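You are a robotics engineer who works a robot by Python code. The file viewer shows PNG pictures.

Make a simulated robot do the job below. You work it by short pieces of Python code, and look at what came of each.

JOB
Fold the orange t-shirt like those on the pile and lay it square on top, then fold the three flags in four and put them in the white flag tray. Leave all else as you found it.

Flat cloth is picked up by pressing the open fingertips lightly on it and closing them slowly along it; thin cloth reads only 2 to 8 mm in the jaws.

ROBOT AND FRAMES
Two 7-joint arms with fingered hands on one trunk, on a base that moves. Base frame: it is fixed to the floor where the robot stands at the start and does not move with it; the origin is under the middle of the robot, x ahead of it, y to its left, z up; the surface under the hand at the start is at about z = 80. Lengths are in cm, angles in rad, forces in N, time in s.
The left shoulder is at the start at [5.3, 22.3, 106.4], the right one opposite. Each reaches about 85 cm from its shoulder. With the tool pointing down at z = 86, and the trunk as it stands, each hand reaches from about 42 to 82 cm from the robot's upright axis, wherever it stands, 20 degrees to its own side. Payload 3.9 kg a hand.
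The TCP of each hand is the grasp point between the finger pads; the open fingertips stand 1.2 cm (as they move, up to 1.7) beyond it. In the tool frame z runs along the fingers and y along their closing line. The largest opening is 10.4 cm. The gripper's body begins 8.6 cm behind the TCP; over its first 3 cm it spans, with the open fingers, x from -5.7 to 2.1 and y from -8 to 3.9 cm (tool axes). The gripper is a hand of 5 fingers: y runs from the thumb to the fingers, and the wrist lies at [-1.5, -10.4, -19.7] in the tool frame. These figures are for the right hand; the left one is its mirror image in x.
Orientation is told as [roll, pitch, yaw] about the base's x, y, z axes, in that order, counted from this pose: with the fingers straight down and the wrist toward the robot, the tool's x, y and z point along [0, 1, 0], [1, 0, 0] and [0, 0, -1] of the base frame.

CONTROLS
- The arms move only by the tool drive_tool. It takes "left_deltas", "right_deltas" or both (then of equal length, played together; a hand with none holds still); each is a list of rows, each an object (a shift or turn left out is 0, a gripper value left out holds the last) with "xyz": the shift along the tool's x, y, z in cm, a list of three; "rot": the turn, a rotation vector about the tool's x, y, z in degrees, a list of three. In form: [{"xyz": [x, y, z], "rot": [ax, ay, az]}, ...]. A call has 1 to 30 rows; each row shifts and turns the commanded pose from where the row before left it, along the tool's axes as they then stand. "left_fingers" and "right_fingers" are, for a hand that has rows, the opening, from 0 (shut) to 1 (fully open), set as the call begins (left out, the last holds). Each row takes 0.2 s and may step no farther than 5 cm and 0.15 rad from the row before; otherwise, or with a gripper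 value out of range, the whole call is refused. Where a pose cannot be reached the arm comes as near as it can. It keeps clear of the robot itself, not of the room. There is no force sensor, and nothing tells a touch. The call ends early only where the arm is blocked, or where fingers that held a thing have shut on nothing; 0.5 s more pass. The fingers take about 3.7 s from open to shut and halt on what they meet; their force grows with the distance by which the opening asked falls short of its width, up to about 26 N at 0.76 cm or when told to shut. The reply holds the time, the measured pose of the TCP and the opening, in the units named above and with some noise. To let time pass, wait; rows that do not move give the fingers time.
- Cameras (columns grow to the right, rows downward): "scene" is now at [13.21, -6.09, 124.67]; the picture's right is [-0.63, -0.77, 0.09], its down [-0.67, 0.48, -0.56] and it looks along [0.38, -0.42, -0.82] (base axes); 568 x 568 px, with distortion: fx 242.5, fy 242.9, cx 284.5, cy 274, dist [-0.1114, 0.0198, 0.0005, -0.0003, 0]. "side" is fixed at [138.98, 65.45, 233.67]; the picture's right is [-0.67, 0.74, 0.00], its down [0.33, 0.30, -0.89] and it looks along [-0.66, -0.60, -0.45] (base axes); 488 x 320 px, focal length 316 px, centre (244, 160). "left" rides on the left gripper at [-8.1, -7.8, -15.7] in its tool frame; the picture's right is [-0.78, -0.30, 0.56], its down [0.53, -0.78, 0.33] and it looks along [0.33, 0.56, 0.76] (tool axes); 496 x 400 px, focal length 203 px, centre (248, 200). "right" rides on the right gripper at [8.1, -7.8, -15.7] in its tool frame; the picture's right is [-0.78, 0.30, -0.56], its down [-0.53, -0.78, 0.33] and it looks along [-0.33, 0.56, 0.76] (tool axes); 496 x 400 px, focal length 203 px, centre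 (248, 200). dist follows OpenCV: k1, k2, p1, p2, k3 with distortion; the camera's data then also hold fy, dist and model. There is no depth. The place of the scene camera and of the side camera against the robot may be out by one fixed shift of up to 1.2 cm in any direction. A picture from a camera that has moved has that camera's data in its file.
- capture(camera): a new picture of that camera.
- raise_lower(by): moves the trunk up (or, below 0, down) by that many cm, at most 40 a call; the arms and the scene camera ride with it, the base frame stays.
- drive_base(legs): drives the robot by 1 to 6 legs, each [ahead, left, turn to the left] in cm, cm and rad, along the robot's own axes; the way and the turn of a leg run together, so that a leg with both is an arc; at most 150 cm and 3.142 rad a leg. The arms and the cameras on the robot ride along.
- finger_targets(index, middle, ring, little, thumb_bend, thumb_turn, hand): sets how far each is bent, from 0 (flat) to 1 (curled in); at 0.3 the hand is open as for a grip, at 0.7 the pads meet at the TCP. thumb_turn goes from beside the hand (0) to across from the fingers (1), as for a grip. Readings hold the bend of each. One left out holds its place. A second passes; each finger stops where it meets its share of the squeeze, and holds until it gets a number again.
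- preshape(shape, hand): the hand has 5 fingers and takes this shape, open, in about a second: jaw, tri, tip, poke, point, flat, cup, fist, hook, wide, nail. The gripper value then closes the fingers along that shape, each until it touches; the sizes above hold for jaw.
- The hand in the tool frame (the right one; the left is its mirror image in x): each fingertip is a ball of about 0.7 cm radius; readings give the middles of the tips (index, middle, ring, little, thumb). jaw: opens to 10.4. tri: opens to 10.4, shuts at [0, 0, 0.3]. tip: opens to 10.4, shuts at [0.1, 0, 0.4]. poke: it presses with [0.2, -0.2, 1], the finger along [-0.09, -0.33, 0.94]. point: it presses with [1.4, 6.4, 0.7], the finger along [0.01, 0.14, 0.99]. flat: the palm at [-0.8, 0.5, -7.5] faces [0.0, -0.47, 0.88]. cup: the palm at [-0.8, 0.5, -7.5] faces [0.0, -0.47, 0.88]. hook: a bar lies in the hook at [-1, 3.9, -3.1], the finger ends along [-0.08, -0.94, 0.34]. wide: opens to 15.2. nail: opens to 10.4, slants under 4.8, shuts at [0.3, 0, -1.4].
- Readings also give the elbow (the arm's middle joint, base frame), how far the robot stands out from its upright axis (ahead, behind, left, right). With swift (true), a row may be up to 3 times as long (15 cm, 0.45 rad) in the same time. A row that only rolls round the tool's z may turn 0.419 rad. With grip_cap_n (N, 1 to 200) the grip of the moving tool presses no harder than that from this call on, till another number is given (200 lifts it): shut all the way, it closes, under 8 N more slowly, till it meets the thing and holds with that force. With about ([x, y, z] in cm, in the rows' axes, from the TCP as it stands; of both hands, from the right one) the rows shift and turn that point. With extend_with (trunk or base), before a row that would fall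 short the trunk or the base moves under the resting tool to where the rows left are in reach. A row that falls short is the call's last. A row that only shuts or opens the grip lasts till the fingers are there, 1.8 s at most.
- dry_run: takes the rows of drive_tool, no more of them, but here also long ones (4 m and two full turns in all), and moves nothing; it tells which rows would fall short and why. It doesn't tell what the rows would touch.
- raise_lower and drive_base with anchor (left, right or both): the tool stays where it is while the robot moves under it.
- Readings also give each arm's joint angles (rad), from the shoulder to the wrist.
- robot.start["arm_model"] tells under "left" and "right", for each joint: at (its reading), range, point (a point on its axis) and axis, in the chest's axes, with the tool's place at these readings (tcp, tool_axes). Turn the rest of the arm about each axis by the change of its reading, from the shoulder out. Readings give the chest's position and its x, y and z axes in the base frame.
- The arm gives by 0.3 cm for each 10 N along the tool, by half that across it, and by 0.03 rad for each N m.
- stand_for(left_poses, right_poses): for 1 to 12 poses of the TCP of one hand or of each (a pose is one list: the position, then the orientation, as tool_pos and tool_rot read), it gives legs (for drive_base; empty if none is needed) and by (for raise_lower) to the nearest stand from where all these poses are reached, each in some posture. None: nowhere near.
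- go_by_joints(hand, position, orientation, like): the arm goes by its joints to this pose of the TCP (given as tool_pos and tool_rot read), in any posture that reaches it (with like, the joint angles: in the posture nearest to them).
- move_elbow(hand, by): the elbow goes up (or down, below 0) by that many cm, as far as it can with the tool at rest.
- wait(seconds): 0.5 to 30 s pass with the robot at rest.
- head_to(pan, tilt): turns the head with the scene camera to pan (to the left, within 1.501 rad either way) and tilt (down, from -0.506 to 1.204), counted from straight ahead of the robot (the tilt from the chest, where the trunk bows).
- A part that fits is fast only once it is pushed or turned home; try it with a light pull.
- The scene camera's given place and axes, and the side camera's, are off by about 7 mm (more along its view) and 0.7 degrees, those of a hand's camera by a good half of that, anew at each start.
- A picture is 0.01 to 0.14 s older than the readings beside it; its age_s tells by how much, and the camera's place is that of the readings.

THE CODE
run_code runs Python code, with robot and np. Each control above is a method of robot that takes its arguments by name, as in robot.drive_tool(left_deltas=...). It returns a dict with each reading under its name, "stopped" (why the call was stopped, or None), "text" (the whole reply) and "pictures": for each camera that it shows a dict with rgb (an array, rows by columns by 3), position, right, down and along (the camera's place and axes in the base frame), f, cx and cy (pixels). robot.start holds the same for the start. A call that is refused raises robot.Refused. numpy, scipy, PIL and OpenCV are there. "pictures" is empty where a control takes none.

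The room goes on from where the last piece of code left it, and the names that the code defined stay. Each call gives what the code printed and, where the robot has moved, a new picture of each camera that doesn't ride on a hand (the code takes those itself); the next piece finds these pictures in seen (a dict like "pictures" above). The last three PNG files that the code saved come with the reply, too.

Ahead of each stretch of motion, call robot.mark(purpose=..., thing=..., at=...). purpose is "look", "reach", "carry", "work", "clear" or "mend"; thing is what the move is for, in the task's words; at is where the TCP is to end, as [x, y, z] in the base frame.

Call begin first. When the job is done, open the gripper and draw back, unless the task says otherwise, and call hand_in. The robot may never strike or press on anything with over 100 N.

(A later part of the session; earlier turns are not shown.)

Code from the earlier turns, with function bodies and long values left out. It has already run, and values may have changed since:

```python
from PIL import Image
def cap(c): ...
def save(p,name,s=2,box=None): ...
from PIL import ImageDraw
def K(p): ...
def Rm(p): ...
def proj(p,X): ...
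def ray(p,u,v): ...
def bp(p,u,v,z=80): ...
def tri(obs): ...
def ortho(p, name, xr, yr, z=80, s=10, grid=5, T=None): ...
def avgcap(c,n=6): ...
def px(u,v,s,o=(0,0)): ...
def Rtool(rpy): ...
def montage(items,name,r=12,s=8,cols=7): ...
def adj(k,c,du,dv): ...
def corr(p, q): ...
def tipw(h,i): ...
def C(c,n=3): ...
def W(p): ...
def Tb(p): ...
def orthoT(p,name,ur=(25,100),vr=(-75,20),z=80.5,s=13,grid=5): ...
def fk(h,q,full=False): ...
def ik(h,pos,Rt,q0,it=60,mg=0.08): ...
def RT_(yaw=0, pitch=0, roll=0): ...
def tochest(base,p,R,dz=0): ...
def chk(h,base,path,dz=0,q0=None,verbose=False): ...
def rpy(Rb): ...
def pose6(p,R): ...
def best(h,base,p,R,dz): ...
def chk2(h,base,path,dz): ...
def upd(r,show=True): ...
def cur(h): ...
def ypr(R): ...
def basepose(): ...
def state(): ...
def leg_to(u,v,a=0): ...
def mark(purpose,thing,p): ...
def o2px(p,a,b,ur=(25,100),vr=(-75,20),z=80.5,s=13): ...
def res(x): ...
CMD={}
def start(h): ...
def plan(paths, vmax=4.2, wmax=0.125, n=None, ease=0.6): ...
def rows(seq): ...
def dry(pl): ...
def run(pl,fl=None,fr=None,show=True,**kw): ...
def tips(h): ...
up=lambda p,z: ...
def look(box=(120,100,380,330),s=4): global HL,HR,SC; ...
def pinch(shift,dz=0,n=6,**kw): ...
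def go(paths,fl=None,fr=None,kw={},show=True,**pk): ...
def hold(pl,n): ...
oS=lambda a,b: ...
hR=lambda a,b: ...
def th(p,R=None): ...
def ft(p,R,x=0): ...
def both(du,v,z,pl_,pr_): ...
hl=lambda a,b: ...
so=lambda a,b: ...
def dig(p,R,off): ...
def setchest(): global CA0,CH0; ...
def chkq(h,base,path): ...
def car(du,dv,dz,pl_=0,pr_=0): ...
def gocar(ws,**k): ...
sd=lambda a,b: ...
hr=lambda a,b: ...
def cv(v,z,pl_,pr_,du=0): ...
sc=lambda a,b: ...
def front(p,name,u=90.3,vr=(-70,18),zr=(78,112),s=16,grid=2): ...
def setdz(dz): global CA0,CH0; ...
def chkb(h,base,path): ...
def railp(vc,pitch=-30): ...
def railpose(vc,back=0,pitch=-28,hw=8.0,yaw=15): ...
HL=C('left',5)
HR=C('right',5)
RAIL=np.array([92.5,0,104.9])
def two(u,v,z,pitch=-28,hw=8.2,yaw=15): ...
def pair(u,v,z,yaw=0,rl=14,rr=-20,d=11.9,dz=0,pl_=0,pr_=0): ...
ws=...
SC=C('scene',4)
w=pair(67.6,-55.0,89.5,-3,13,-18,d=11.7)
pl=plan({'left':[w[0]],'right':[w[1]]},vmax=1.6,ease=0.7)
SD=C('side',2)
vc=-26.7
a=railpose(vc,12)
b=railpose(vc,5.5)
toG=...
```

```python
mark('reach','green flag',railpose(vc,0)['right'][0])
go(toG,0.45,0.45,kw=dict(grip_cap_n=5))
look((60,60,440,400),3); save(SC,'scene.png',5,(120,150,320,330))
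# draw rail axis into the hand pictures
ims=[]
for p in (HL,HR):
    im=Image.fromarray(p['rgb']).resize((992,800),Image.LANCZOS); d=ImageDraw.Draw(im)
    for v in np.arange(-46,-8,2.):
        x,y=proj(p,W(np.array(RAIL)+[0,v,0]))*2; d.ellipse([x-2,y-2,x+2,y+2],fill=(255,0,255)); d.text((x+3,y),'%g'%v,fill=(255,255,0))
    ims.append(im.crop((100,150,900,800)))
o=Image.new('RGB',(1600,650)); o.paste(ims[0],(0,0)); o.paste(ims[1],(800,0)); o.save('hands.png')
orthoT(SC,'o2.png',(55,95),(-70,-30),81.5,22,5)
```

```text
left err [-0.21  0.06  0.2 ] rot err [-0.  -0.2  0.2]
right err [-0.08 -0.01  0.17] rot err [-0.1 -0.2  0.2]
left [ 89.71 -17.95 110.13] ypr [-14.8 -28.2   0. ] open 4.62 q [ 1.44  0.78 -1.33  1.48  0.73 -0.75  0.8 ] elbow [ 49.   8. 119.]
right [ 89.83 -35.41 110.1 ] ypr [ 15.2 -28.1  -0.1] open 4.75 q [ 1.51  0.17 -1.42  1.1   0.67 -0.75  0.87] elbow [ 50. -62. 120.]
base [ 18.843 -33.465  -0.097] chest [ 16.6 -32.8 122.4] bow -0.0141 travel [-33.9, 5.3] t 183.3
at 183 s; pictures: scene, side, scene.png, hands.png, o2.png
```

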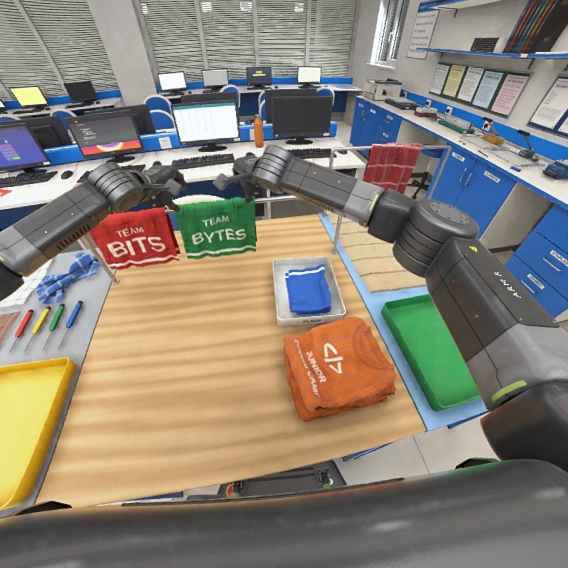

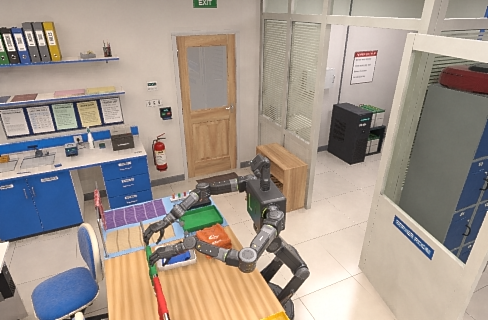

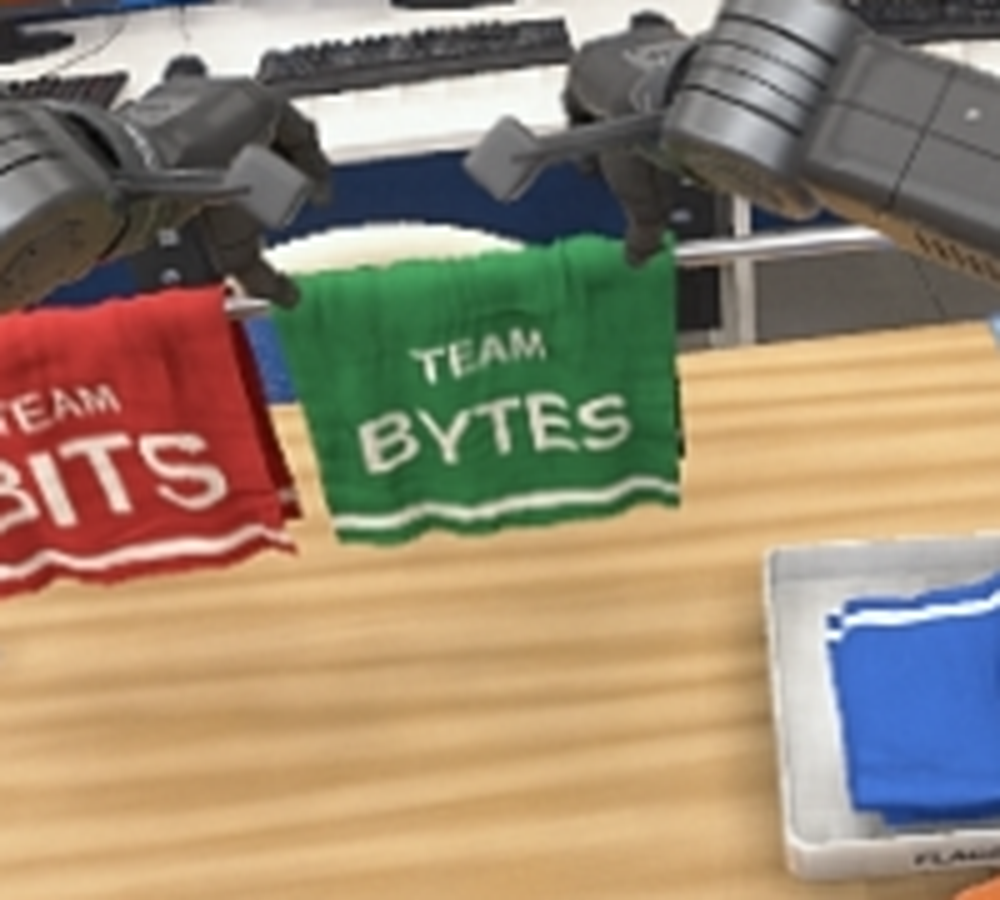

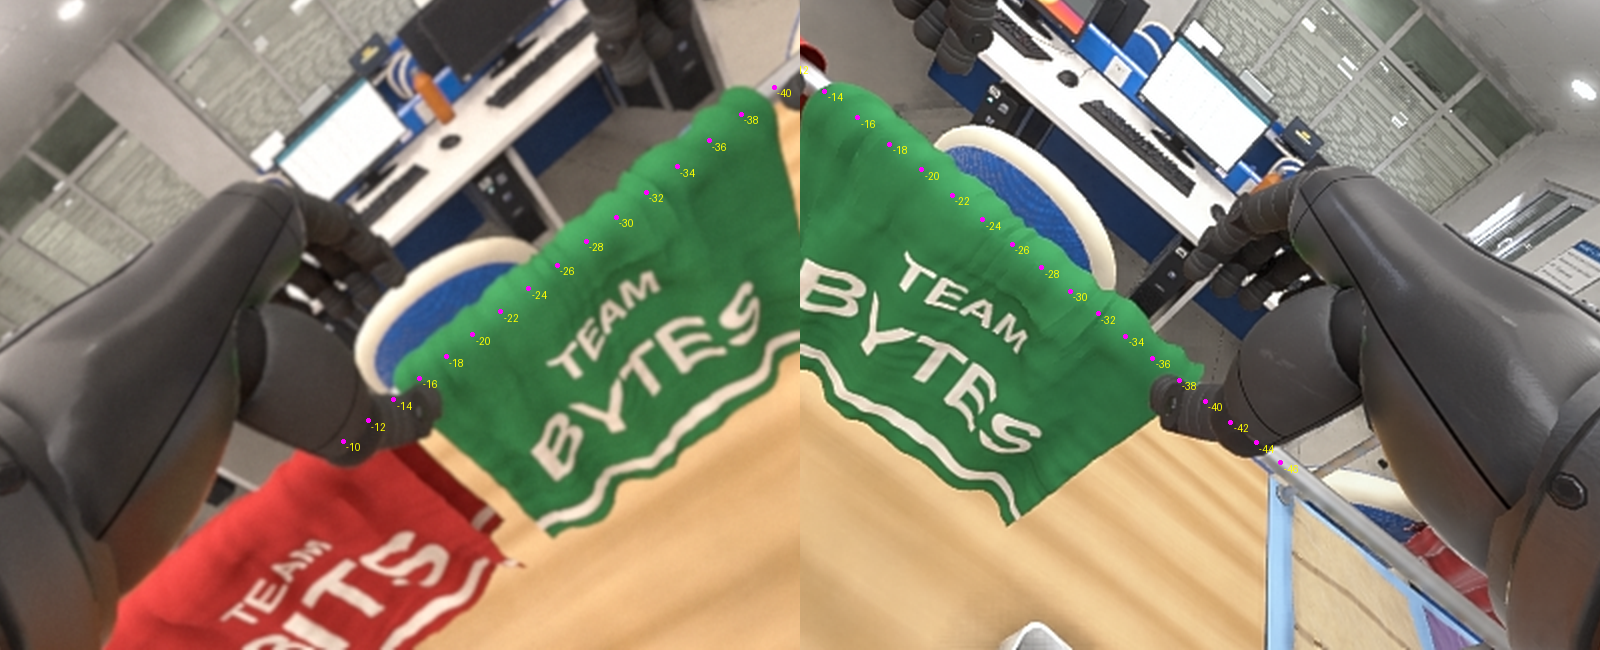

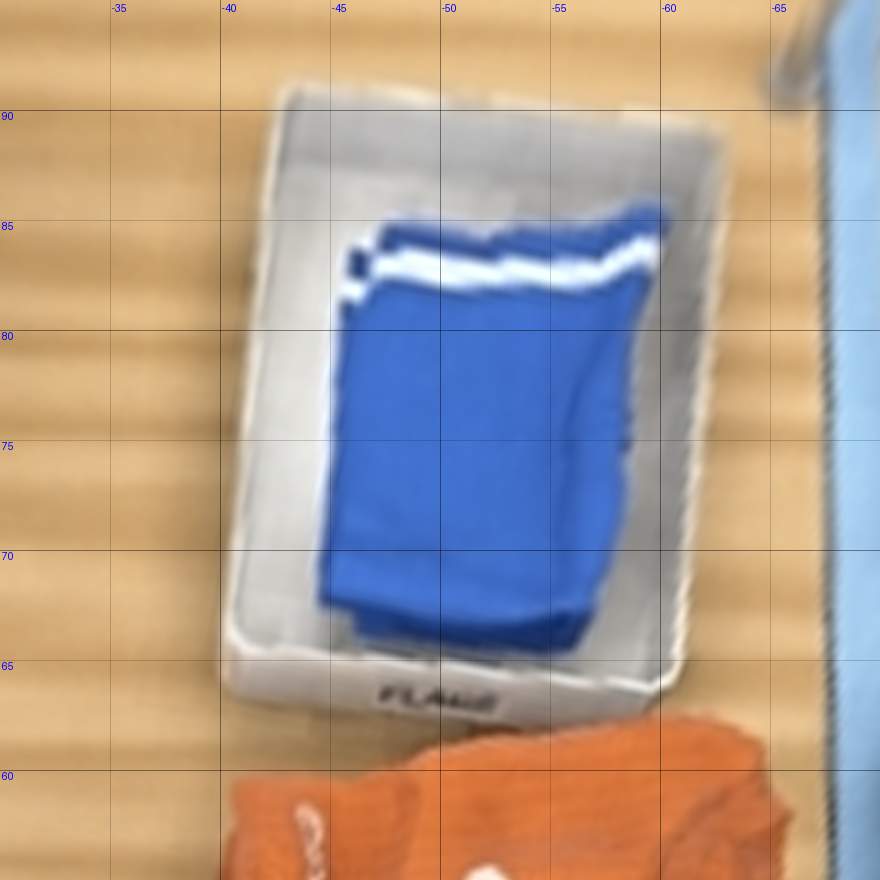

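```python
vc=-26.6
H=('left','right')
go({h:[railpose(vc,3)[h],railpose(vc,0)[h]] for h in H},vmax=1.4,show=False)
run({h:[start(h)]+[railpose(vc,-0.45)[h]]*8 for h in H},0,0,grip_cap_n=5)
mark('carry','green flag',railpose(vc,2.6)['right'][0])
run(plan({h:[railpose(vc,2.6)[h]] for h in H},n=14,ease=0))
look((120,100,380,330),4); save(SC,'scene.png',5,(120,150,320,330))
```

```text
left err [-0.    0.11  0.23] rot err [-0.  -0.2  0.2]
right err [0.11 0.02 0.23] rot err [-0.1 -0.2  0.3]
left [ 92.61 -18.52 104.91] ypr [-14.8 -28.2   0. ] open 0.41 q [ 1.37  0.7  -1.36  1.32  0.66 -0.63  0.82] elbow [ 50.   6. 117.]
right [ 92.73 -34.55 104.91] ypr [ 15.4 -28.2  -0.2] open 0.19 q [ 1.44  0.06 -1.45  0.87  0.65 -0.6   0.83] elbow [ 50. -59. 118.]
base [ 18.857 -33.47   -0.097] chest [ 16.7 -32.8 122.5] bow -0.0153 travel [-33.9, 5.3] t 186.9
left err [-0.2   0.11  0.18] rot err [-0.  -0.2  0.2]
right err [-0.08  0.04  0.19] rot err [-0.1 -0.1  0.2]
left [ 91.03 -18.15 107.55] ypr [-14.8 -28.2   0. ] open 0.3 q [ 1.4   0.74 -1.34  1.4   0.69 -0.69  0.82] elbow [ 50.   7. 118.]
right [ 91.15 -34.9  107.56] ypr [ 15.2 -28.1  -0.1] open 0.0 q [ 1.47  0.12 -1.43  1.    0.65 -0.68  0.86] elbow [ 50. -61. 119.]
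base [ 18.852 -33.461  -0.097] chest [ 16.6 -32.8 122.5] bow -0.014 travel [-33.9, 5.3] t 190.1
at 190 s; pictures: scene, side, hands.png, scene.png
```

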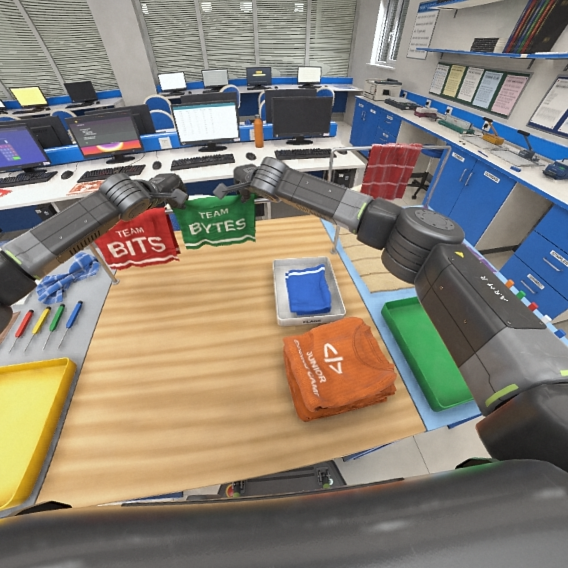

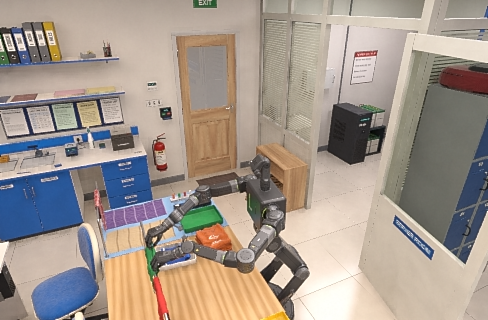

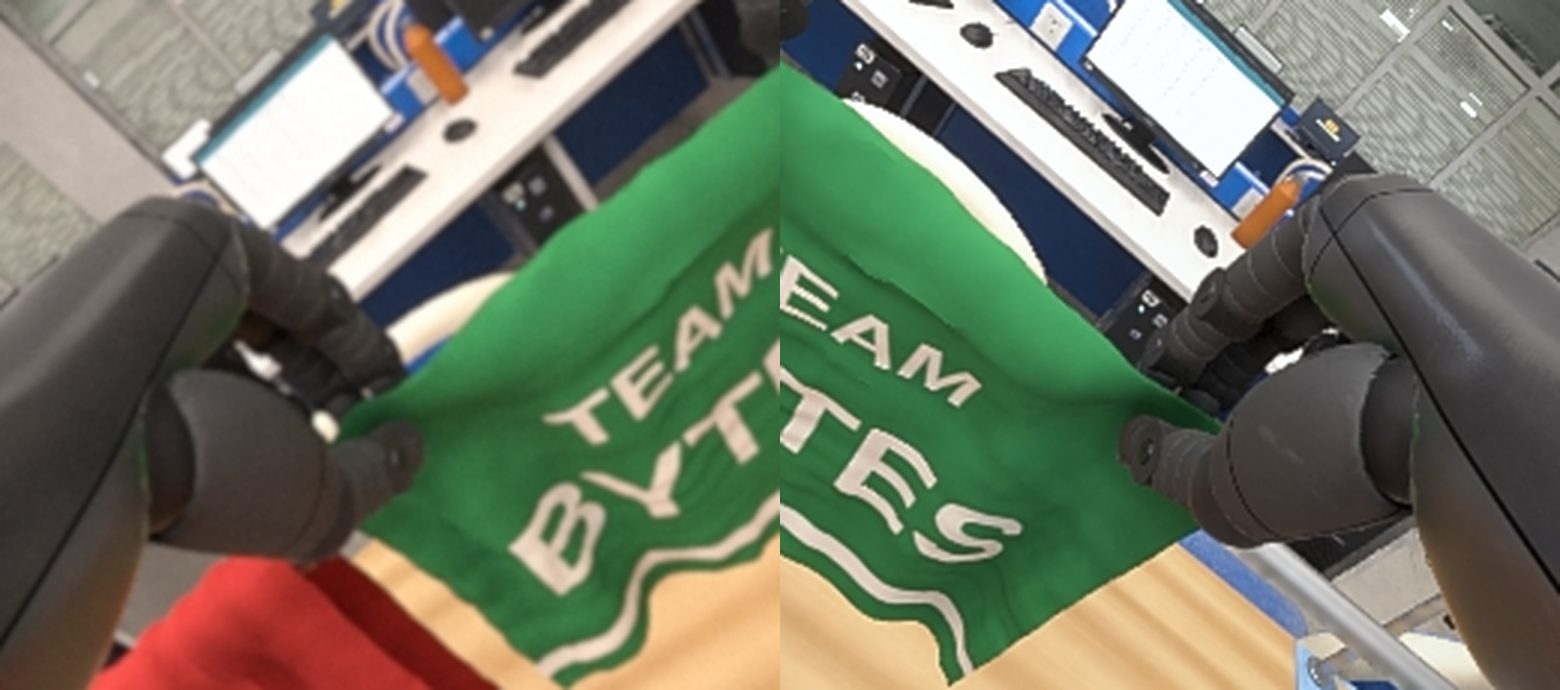

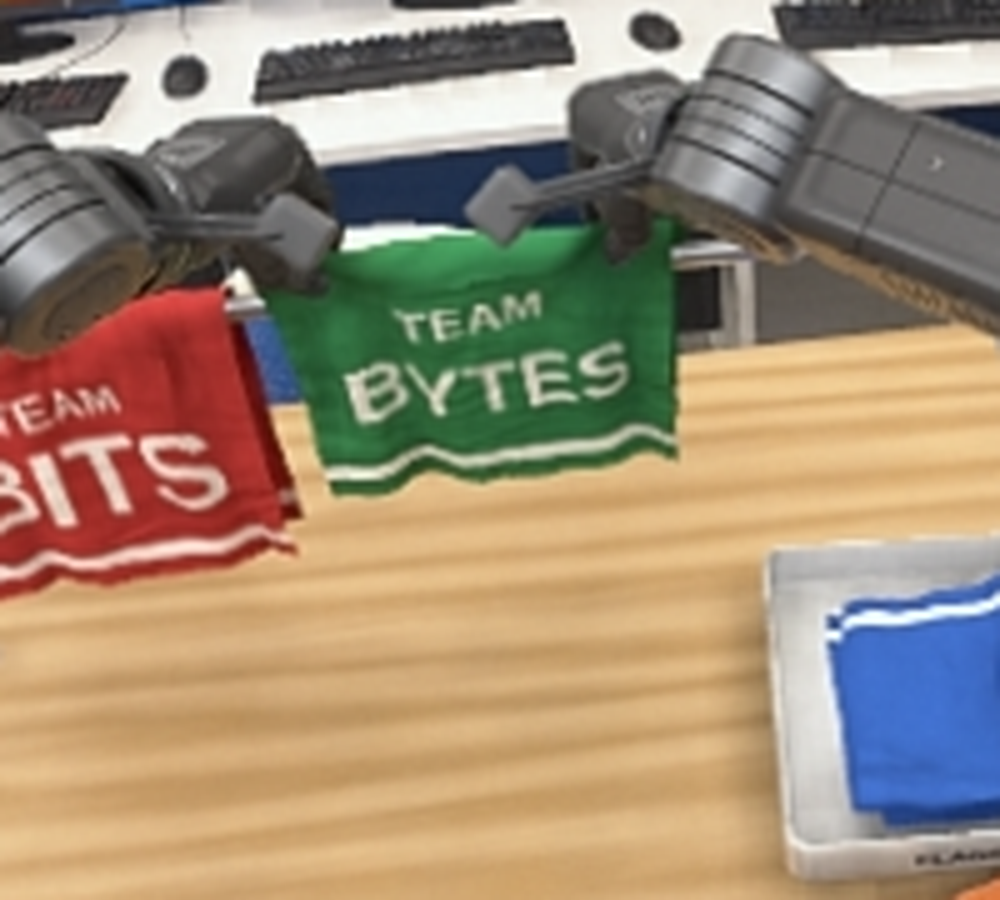

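```python
state()
print({h:CMD[h][0].round(1) for h in CMD})
v1=-19.0
car=[two(87.5,vc,113.5),two(79,vc,116.5,-25),two(74.5,vc+2.5,114,-22),two(76,v1-1.5,106.5,-18),two(77.5,v1,101.3,-15)]
lay=[two(76.3,v1,98.2,-16),two(71,v1,94,-19),two(64,v1,88,-24),two(58,v1,82.9,-30)]
dry(plan({'left':[a for a,b in car+lay],'right':[b for a,b in car+lay]},vmax=3))
```

```text
left [ 91.03 -18.15 107.55] ypr [-14.8 -28.2   0. ] open 0.3 q [ 1.4   0.74 -1.34  1.4   0.69 -0.69  0.82] elbow [ 50.   7. 118.]
right [ 91.15 -34.9  107.56] ypr [ 15.2 -28.1  -0.1] open 0.0 q [ 1.47  0.12 -1.43  1.    0.65 -0.68  0.86] elbow [ 50. -61. 119.]
base [ 18.852 -33.461  -0.097] chest [ 16.6 -32.8 122.5] bow -0.014 travel [-33.9, 5.3] t 190.1
{'left': array([ 91.2, -18.3, 107.4]), 'right': array([ 91.2, -34.9, 107.4])}
27 rows: every row is in reach
left fingertips at the last pose, as now bent (base frame): [[48.6, -34.3, 83.1], [49.6, -32.9, 82.9], [50.2, -31.4, 83.1], [50.9, -29.9, 84.2], [48.0, -33.1, 82.5]]
right fingertips at the last pose, as now bent (base frame): [[42.6, -48.0, 83.0], [42.2, -49.6, 82.8], [41.2, -51.2, 83.1], [40.7, -52.5, 84.2], [41.2, -48.3, 82.4]]
at 190 s; pictures: scene, side
```

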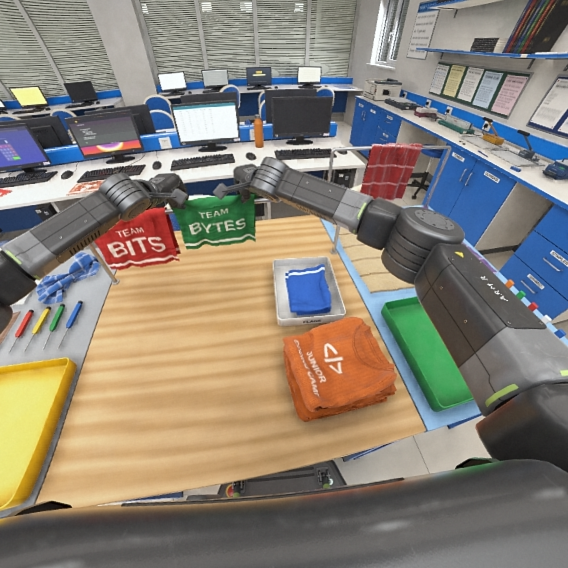

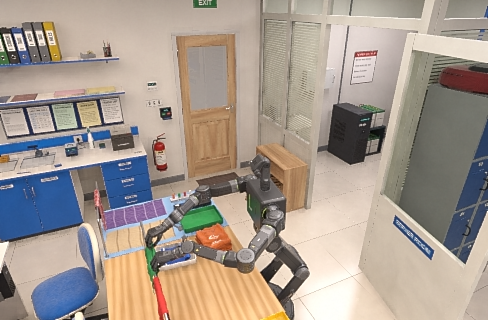

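```python
car=[two(87.5,vc,113.5),two(79,vc,116.5,-25),two(74.5,vc+1.5,114,-22),two(76,v1-1.8,106.5,-18),two(77.8,v1,101.5,-15)]
mark('carry','green flag',car[-1][1][0])
gocar(car,vmax=3,ease=0.8,kw=dict(grip_cap_n=8))
look((60,60,440,400),3); save(SC,'scene.png',5,(120,180,320,360))
SD=C('side',2); save(SD,'side.png',8,(120,210,240,310))
```

```text
left err [-0.25  0.07  0.1 ] rot err [ 0.2 -0.2  0. ]
right err [-0.19  0.    0.13] rot err [ 0.2 -0.1 -0.1]
left [ 77.55 -10.73 101.6 ] ypr [-15.  -15.1   0.2] open 0.16 q [ 1.34  1.11 -1.4   1.85  0.83 -0.84  0.83] elbow [ 41.  15. 119.]
right [ 77.61 -27.2  101.63] ypr [ 14.8 -15.2   0.1] open 0.0 q [ 1.44  0.1  -1.52  1.4   0.62 -1.09  1.13] elbow [ 50. -60. 118.]
base [ 18.843 -33.465  -0.097] chest [ 16.4 -32.7 122.5] bow -0.0128 travel [-33.9, 5.3] t 194.4
at 195 s; pictures: scene, side, hands.png, scene.png, side.png
```

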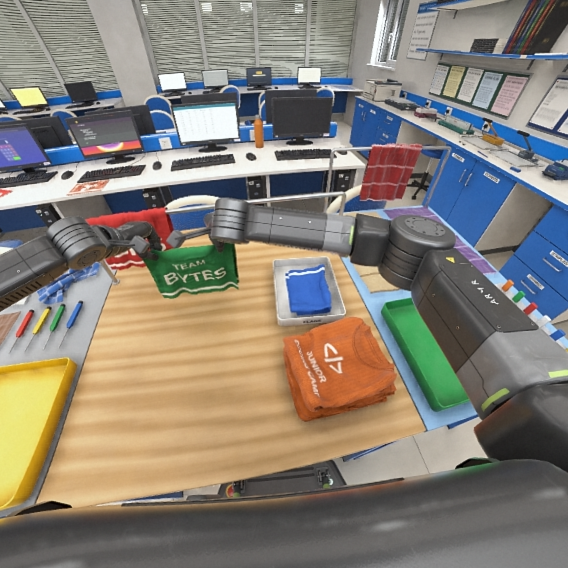

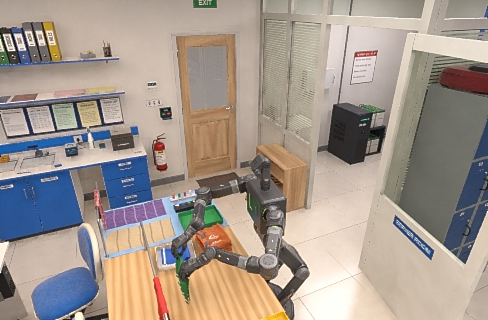

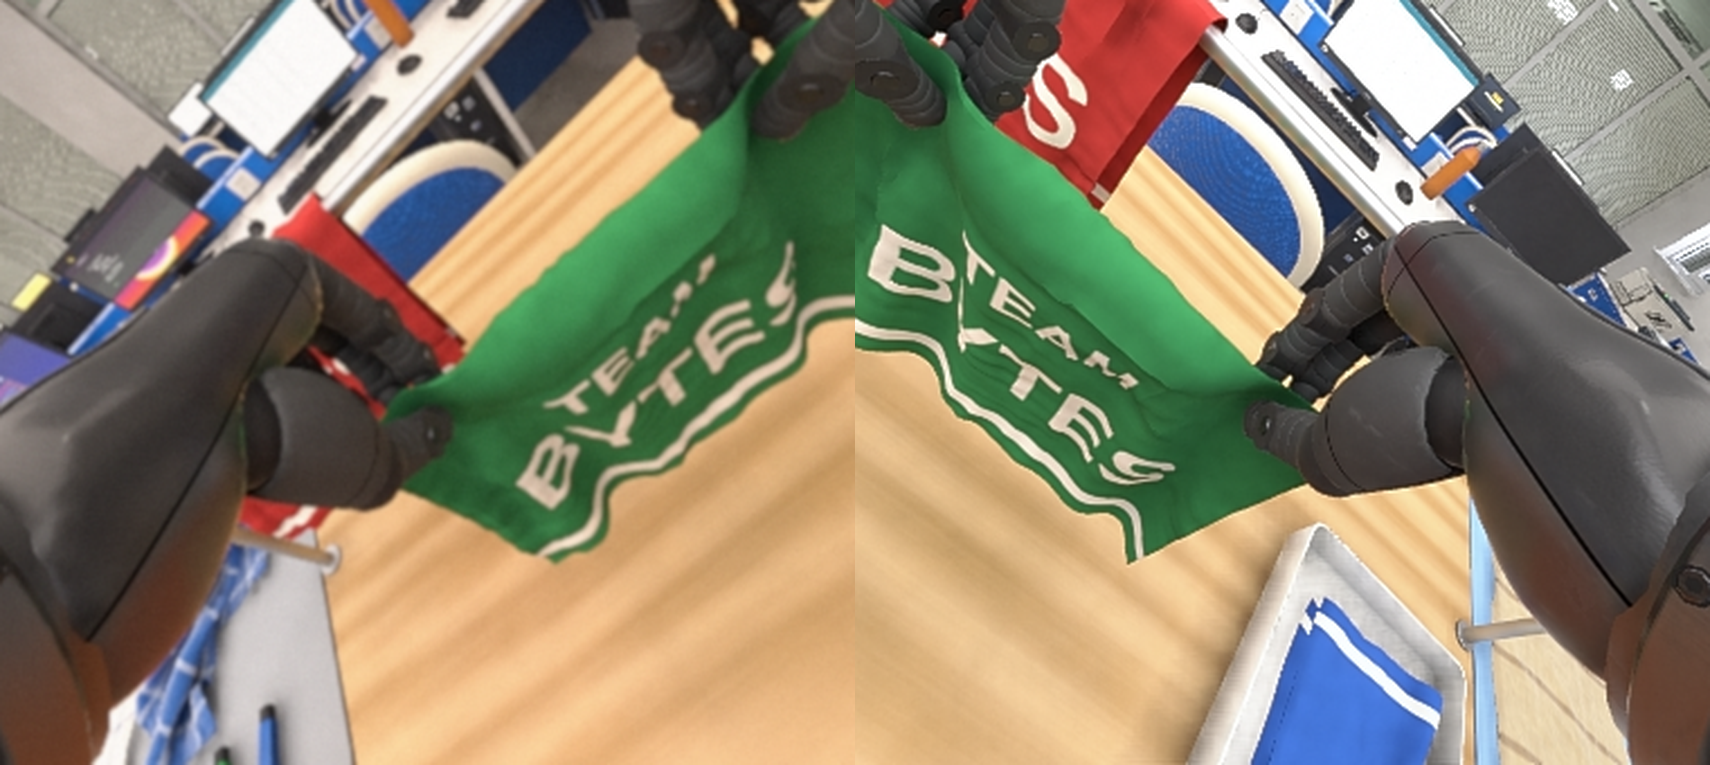

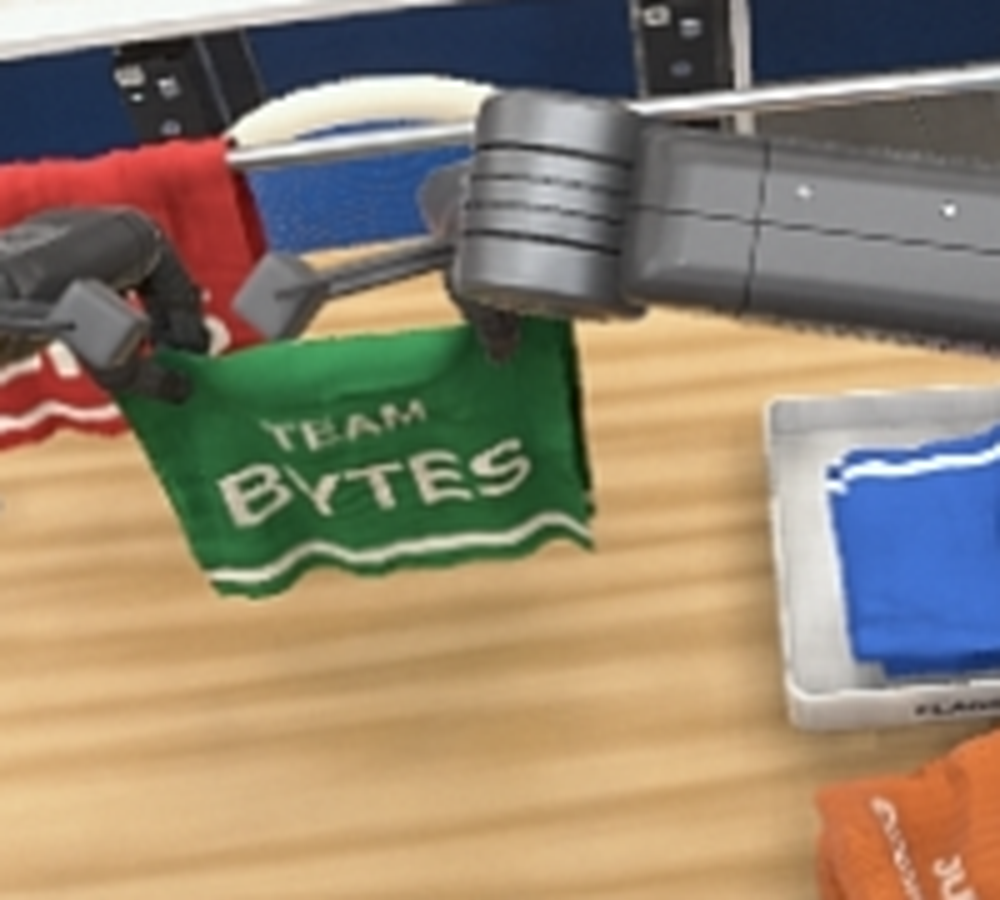

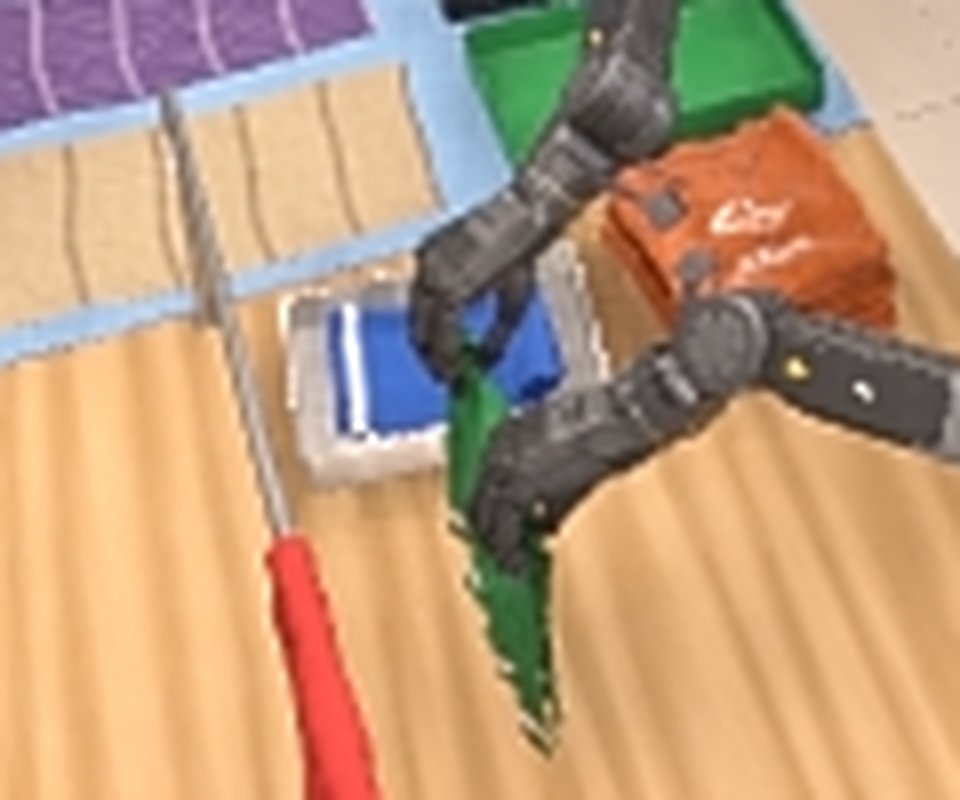

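```python
lay=[two(76.3,v1,98.2,-16),two(71,v1,94,-19),two(64,v1,88,-25),two(58,v1,82.9,-31)]
mark('work','green flag',lay[-1][1][0])
gocar(lay,vmax=2.2,ease=0.7,kw=dict(grip_cap_n=8))
look((60,60,440,400),3); save(SC,'scene.png',5,(120,220,320,400))
SD=C('side',2); save(SD,'side.png',8,(140,220,260,320))
```

```text
left err [-0.15  0.06  0.13] rot err [-0.1  0.2  0.1]
right err [-0.1  -0.01  0.12] rot err [-0.  0. -0.]
left [ 57.85 -10.74  83.03] ypr [-14.8 -30.9  -0.2] open 0.16 q [ 0.45  1.26 -1.46  2.15 -0.85 -0.89  1.98] elbow [ 31.  19. 112.]
right [ 57.9  -27.21  83.02] ypr [ 15. -31.   0.] open 0.0 q [ 0.92  0.21 -1.89  1.83 -0.4  -1.38  1.72] elbow [ 42. -63. 102.]
base [ 18.843 -33.465  -0.097] chest [ 16.2 -32.7 122.5] bow -0.0112 travel [-33.9, 5.3] t 199.2
at 199 s; pictures: scene, side, hands.png, scene.png, side.png
```

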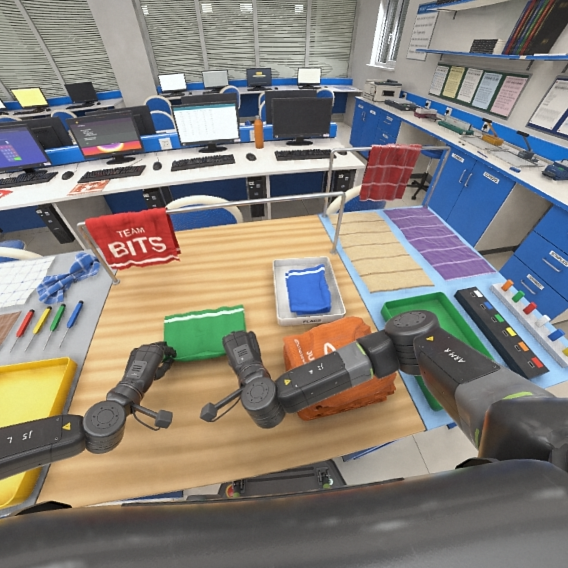

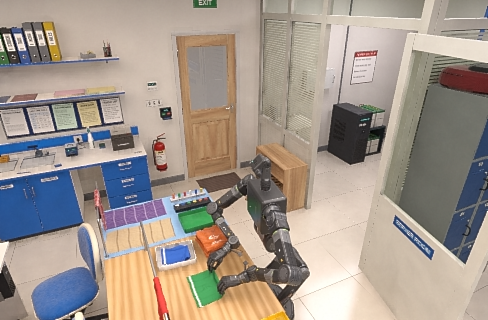

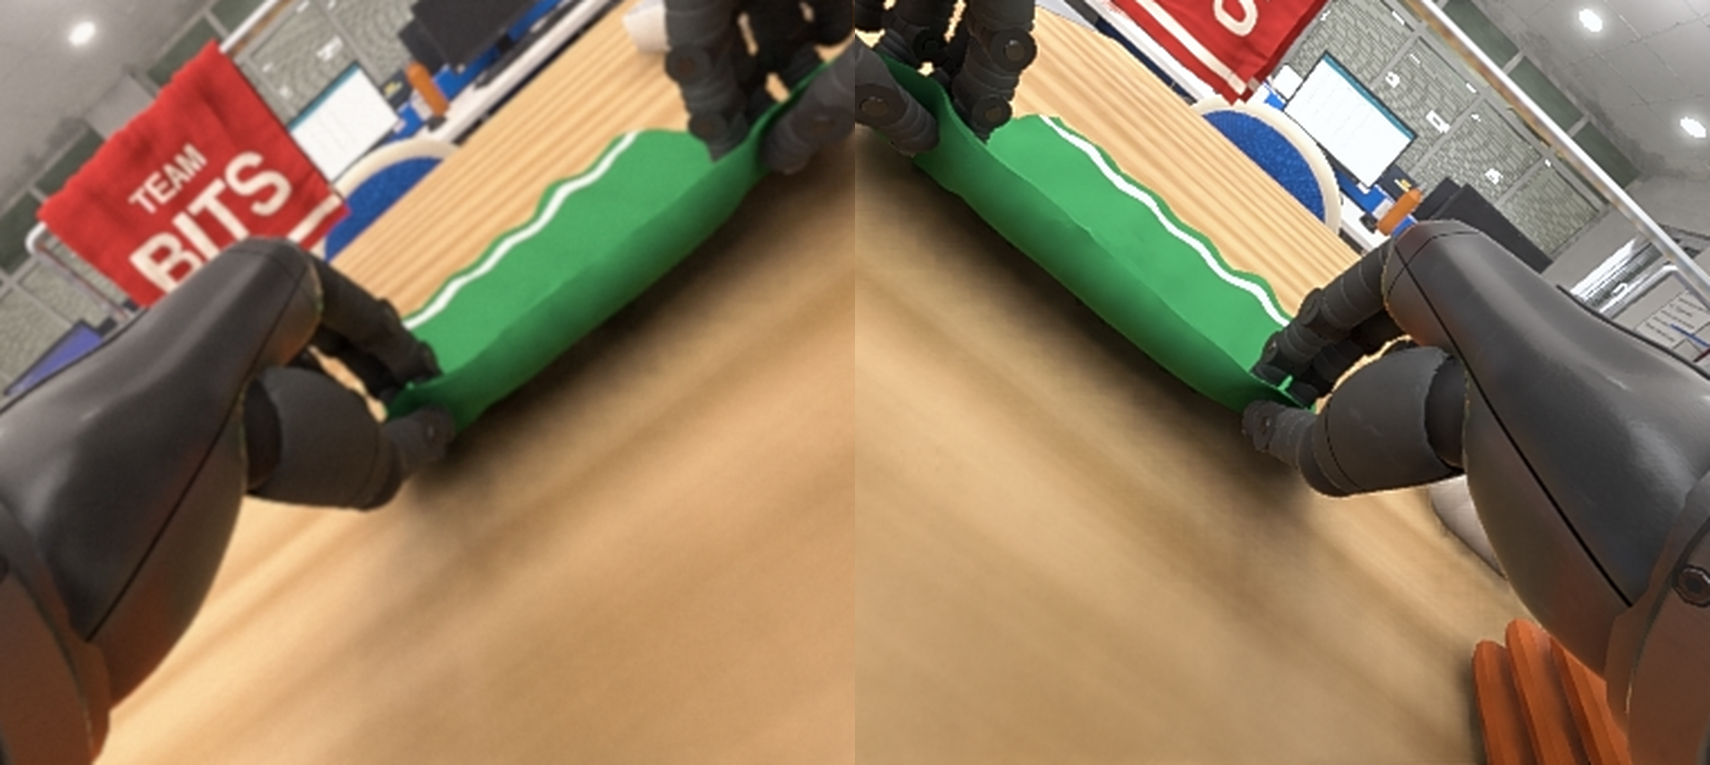

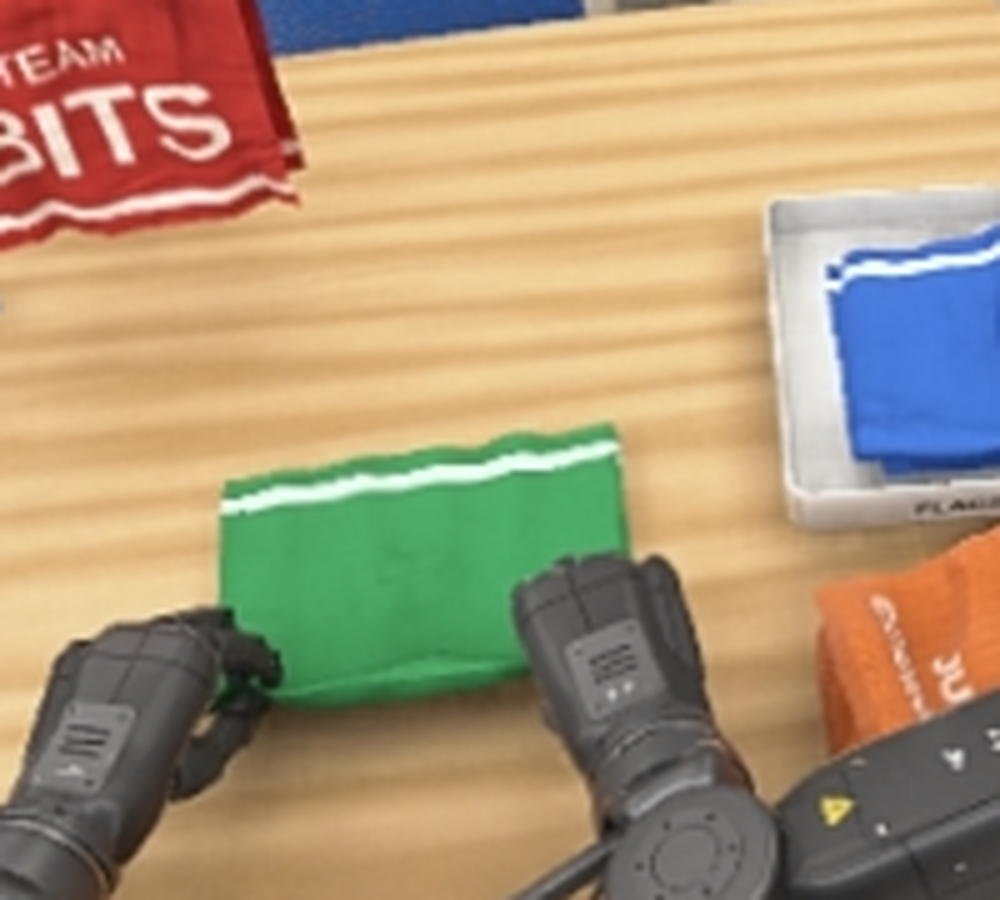

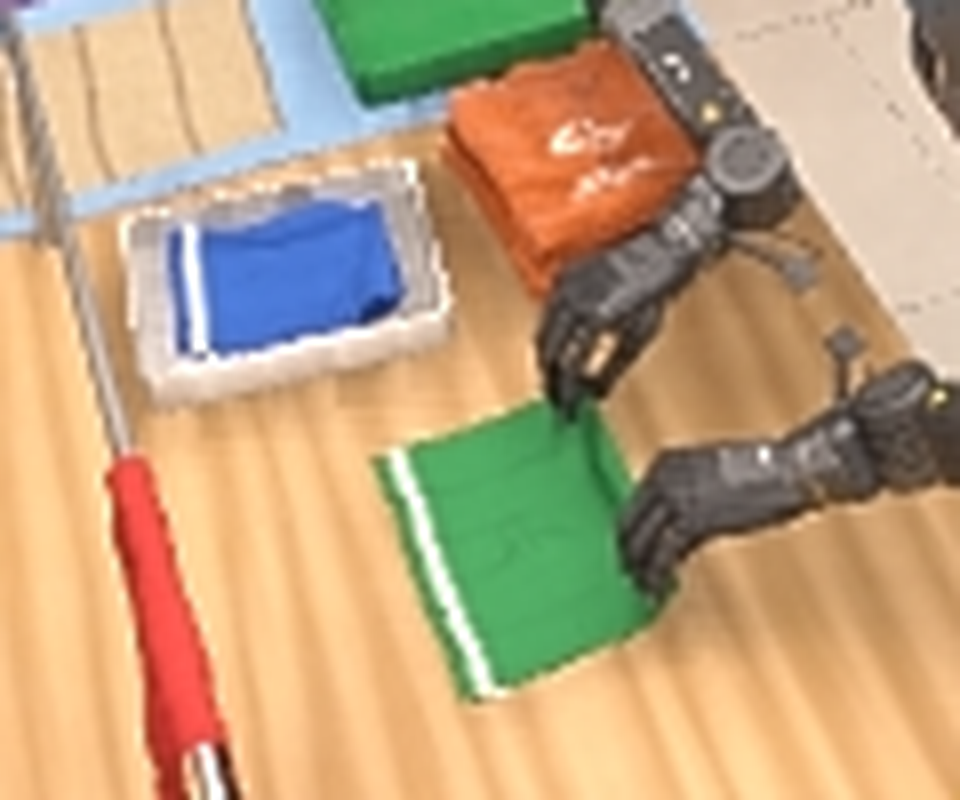

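```python
SC=C('scene',4)
orthoT(SC,'o2.png',(48,82),(-38,0),80.9,26,2)
v=v1
rel=plan({'left':[two(56.3,v,83.6,-28)[0],two(55,v,86.5,-18,8.2,22)[0],([57,v+4,88],RT_(-58,-4)),([58,v,85],RT_(-90))],'right':[two(56.3,v,83.6,-28)[1],two(55.5,v,87,-18,8.2,22)[1],([65,v-6,89],RT_(58,-4)),([69.8,v,85],RT_(90))]},vmax=2.8,wmax=0.13,ease=0.5)
dry(rel)
```

```text
14 rows: every row is in reach
left fingertips at the last pose, as now bent (base frame): [[44.2, -41.2, 84.7], [45.9, -41.8, 84.8], [47.5, -41.9, 85.2], [48.9, -42.9, 86.3], [45.2, -40.3, 84.9]]
right fingertips at the last pose, as now bent (base frame): [[55.6, -44.9, 84.8], [57.0, -45.9, 84.7], [58.4, -47.0, 85.3], [59.8, -47.3, 86.4], [55.5, -46.5, 84.9]]
at 199 s; pictures: scene, side, o2.png
```

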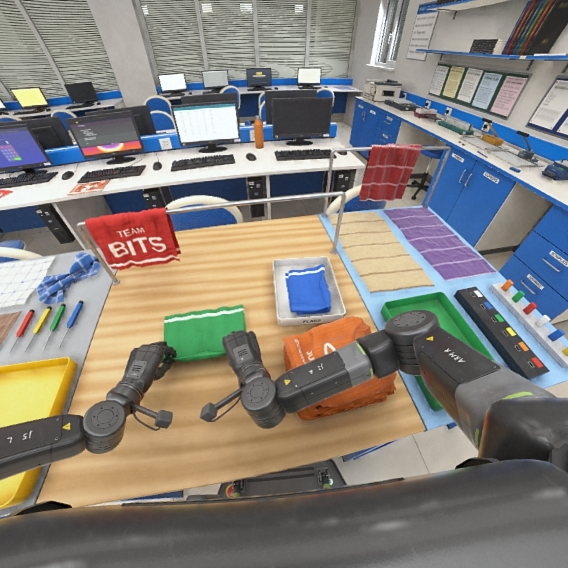

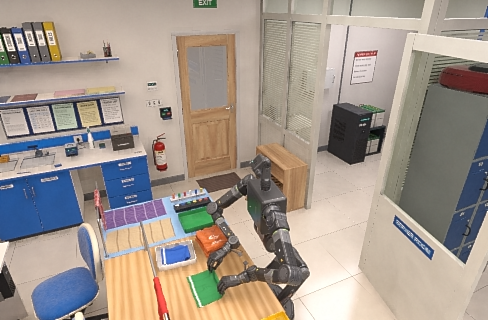

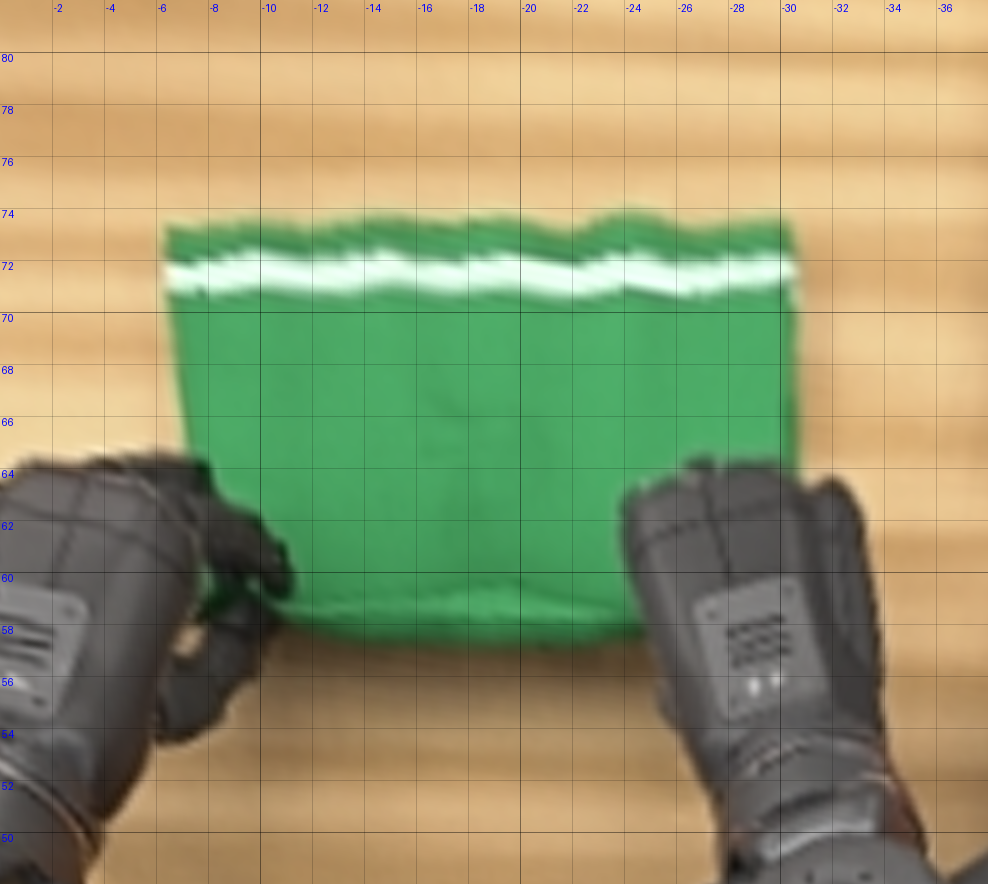

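```python
rel=plan({'left':[two(56.3,v,83.6,-28)[0],two(55,v,86.5,-18,8.2,22)[0],([57,v+4,88],RT_(-58,-4)),([57.7,-19.0,84.5],RT_(-88))],'right':[two(56.3,v,83.6,-28)[1],two(55.5,v,87,-18,8.2,22)[1],([65,v-6,89],RT_(58,-4)),([69.5,-18.6,84.5],RT_(92))]},vmax=2.8,wmax=0.13,ease=0.5)
mark('reach','green flag',[69.5,-18.6,84.5])
run(hold(rel,3),0.43,0.43)
look((60,60,440,400),3)
orthoT(SC,'o2.png',(48,82),(-38,0),80.9,20,2)
a=orthoT(HL,None,(48,82),(-38,0),80.9,20,2); b=orthoT(HR,None,(48,82),(-38,0),80.9,20,2)
o=Image.new('RGB',(a.width*2,a.height)); o.paste(a,(0,0)); o.paste(b,(a.width,0)); o.save('o3.png')
```

```text
left err [-0.23  0.05  0.07] rot err [-0.1 -0.2  0.1]
right err [-0.04 -0.08  0.13] rot err [-0.1 -0.  -0.2]
left [ 57.47 -18.95  84.57] ypr [-87.9  -0.1   0.2] open 4.4 q [ 1.19  1.04 -1.67  1.89  1.71 -0.7  -0.8 ] elbow [ 42.  14. 115.]
right [ 69.46 -18.68  84.63] ypr [91.8  0.1 -0. ] open 4.35 q [ 1.25 -0.29 -1.59  0.52  1.93 -0.97 -1.13] elbow [ 48. -47. 112.]
base [ 18.843 -33.465  -0.097] chest [ 16.4 -32.7 122.4] bow -0.0131 travel [-33.9, 5.3] t 205.0
at 205 s; pictures: scene, side, hands.png, o2.png, o3.png
```

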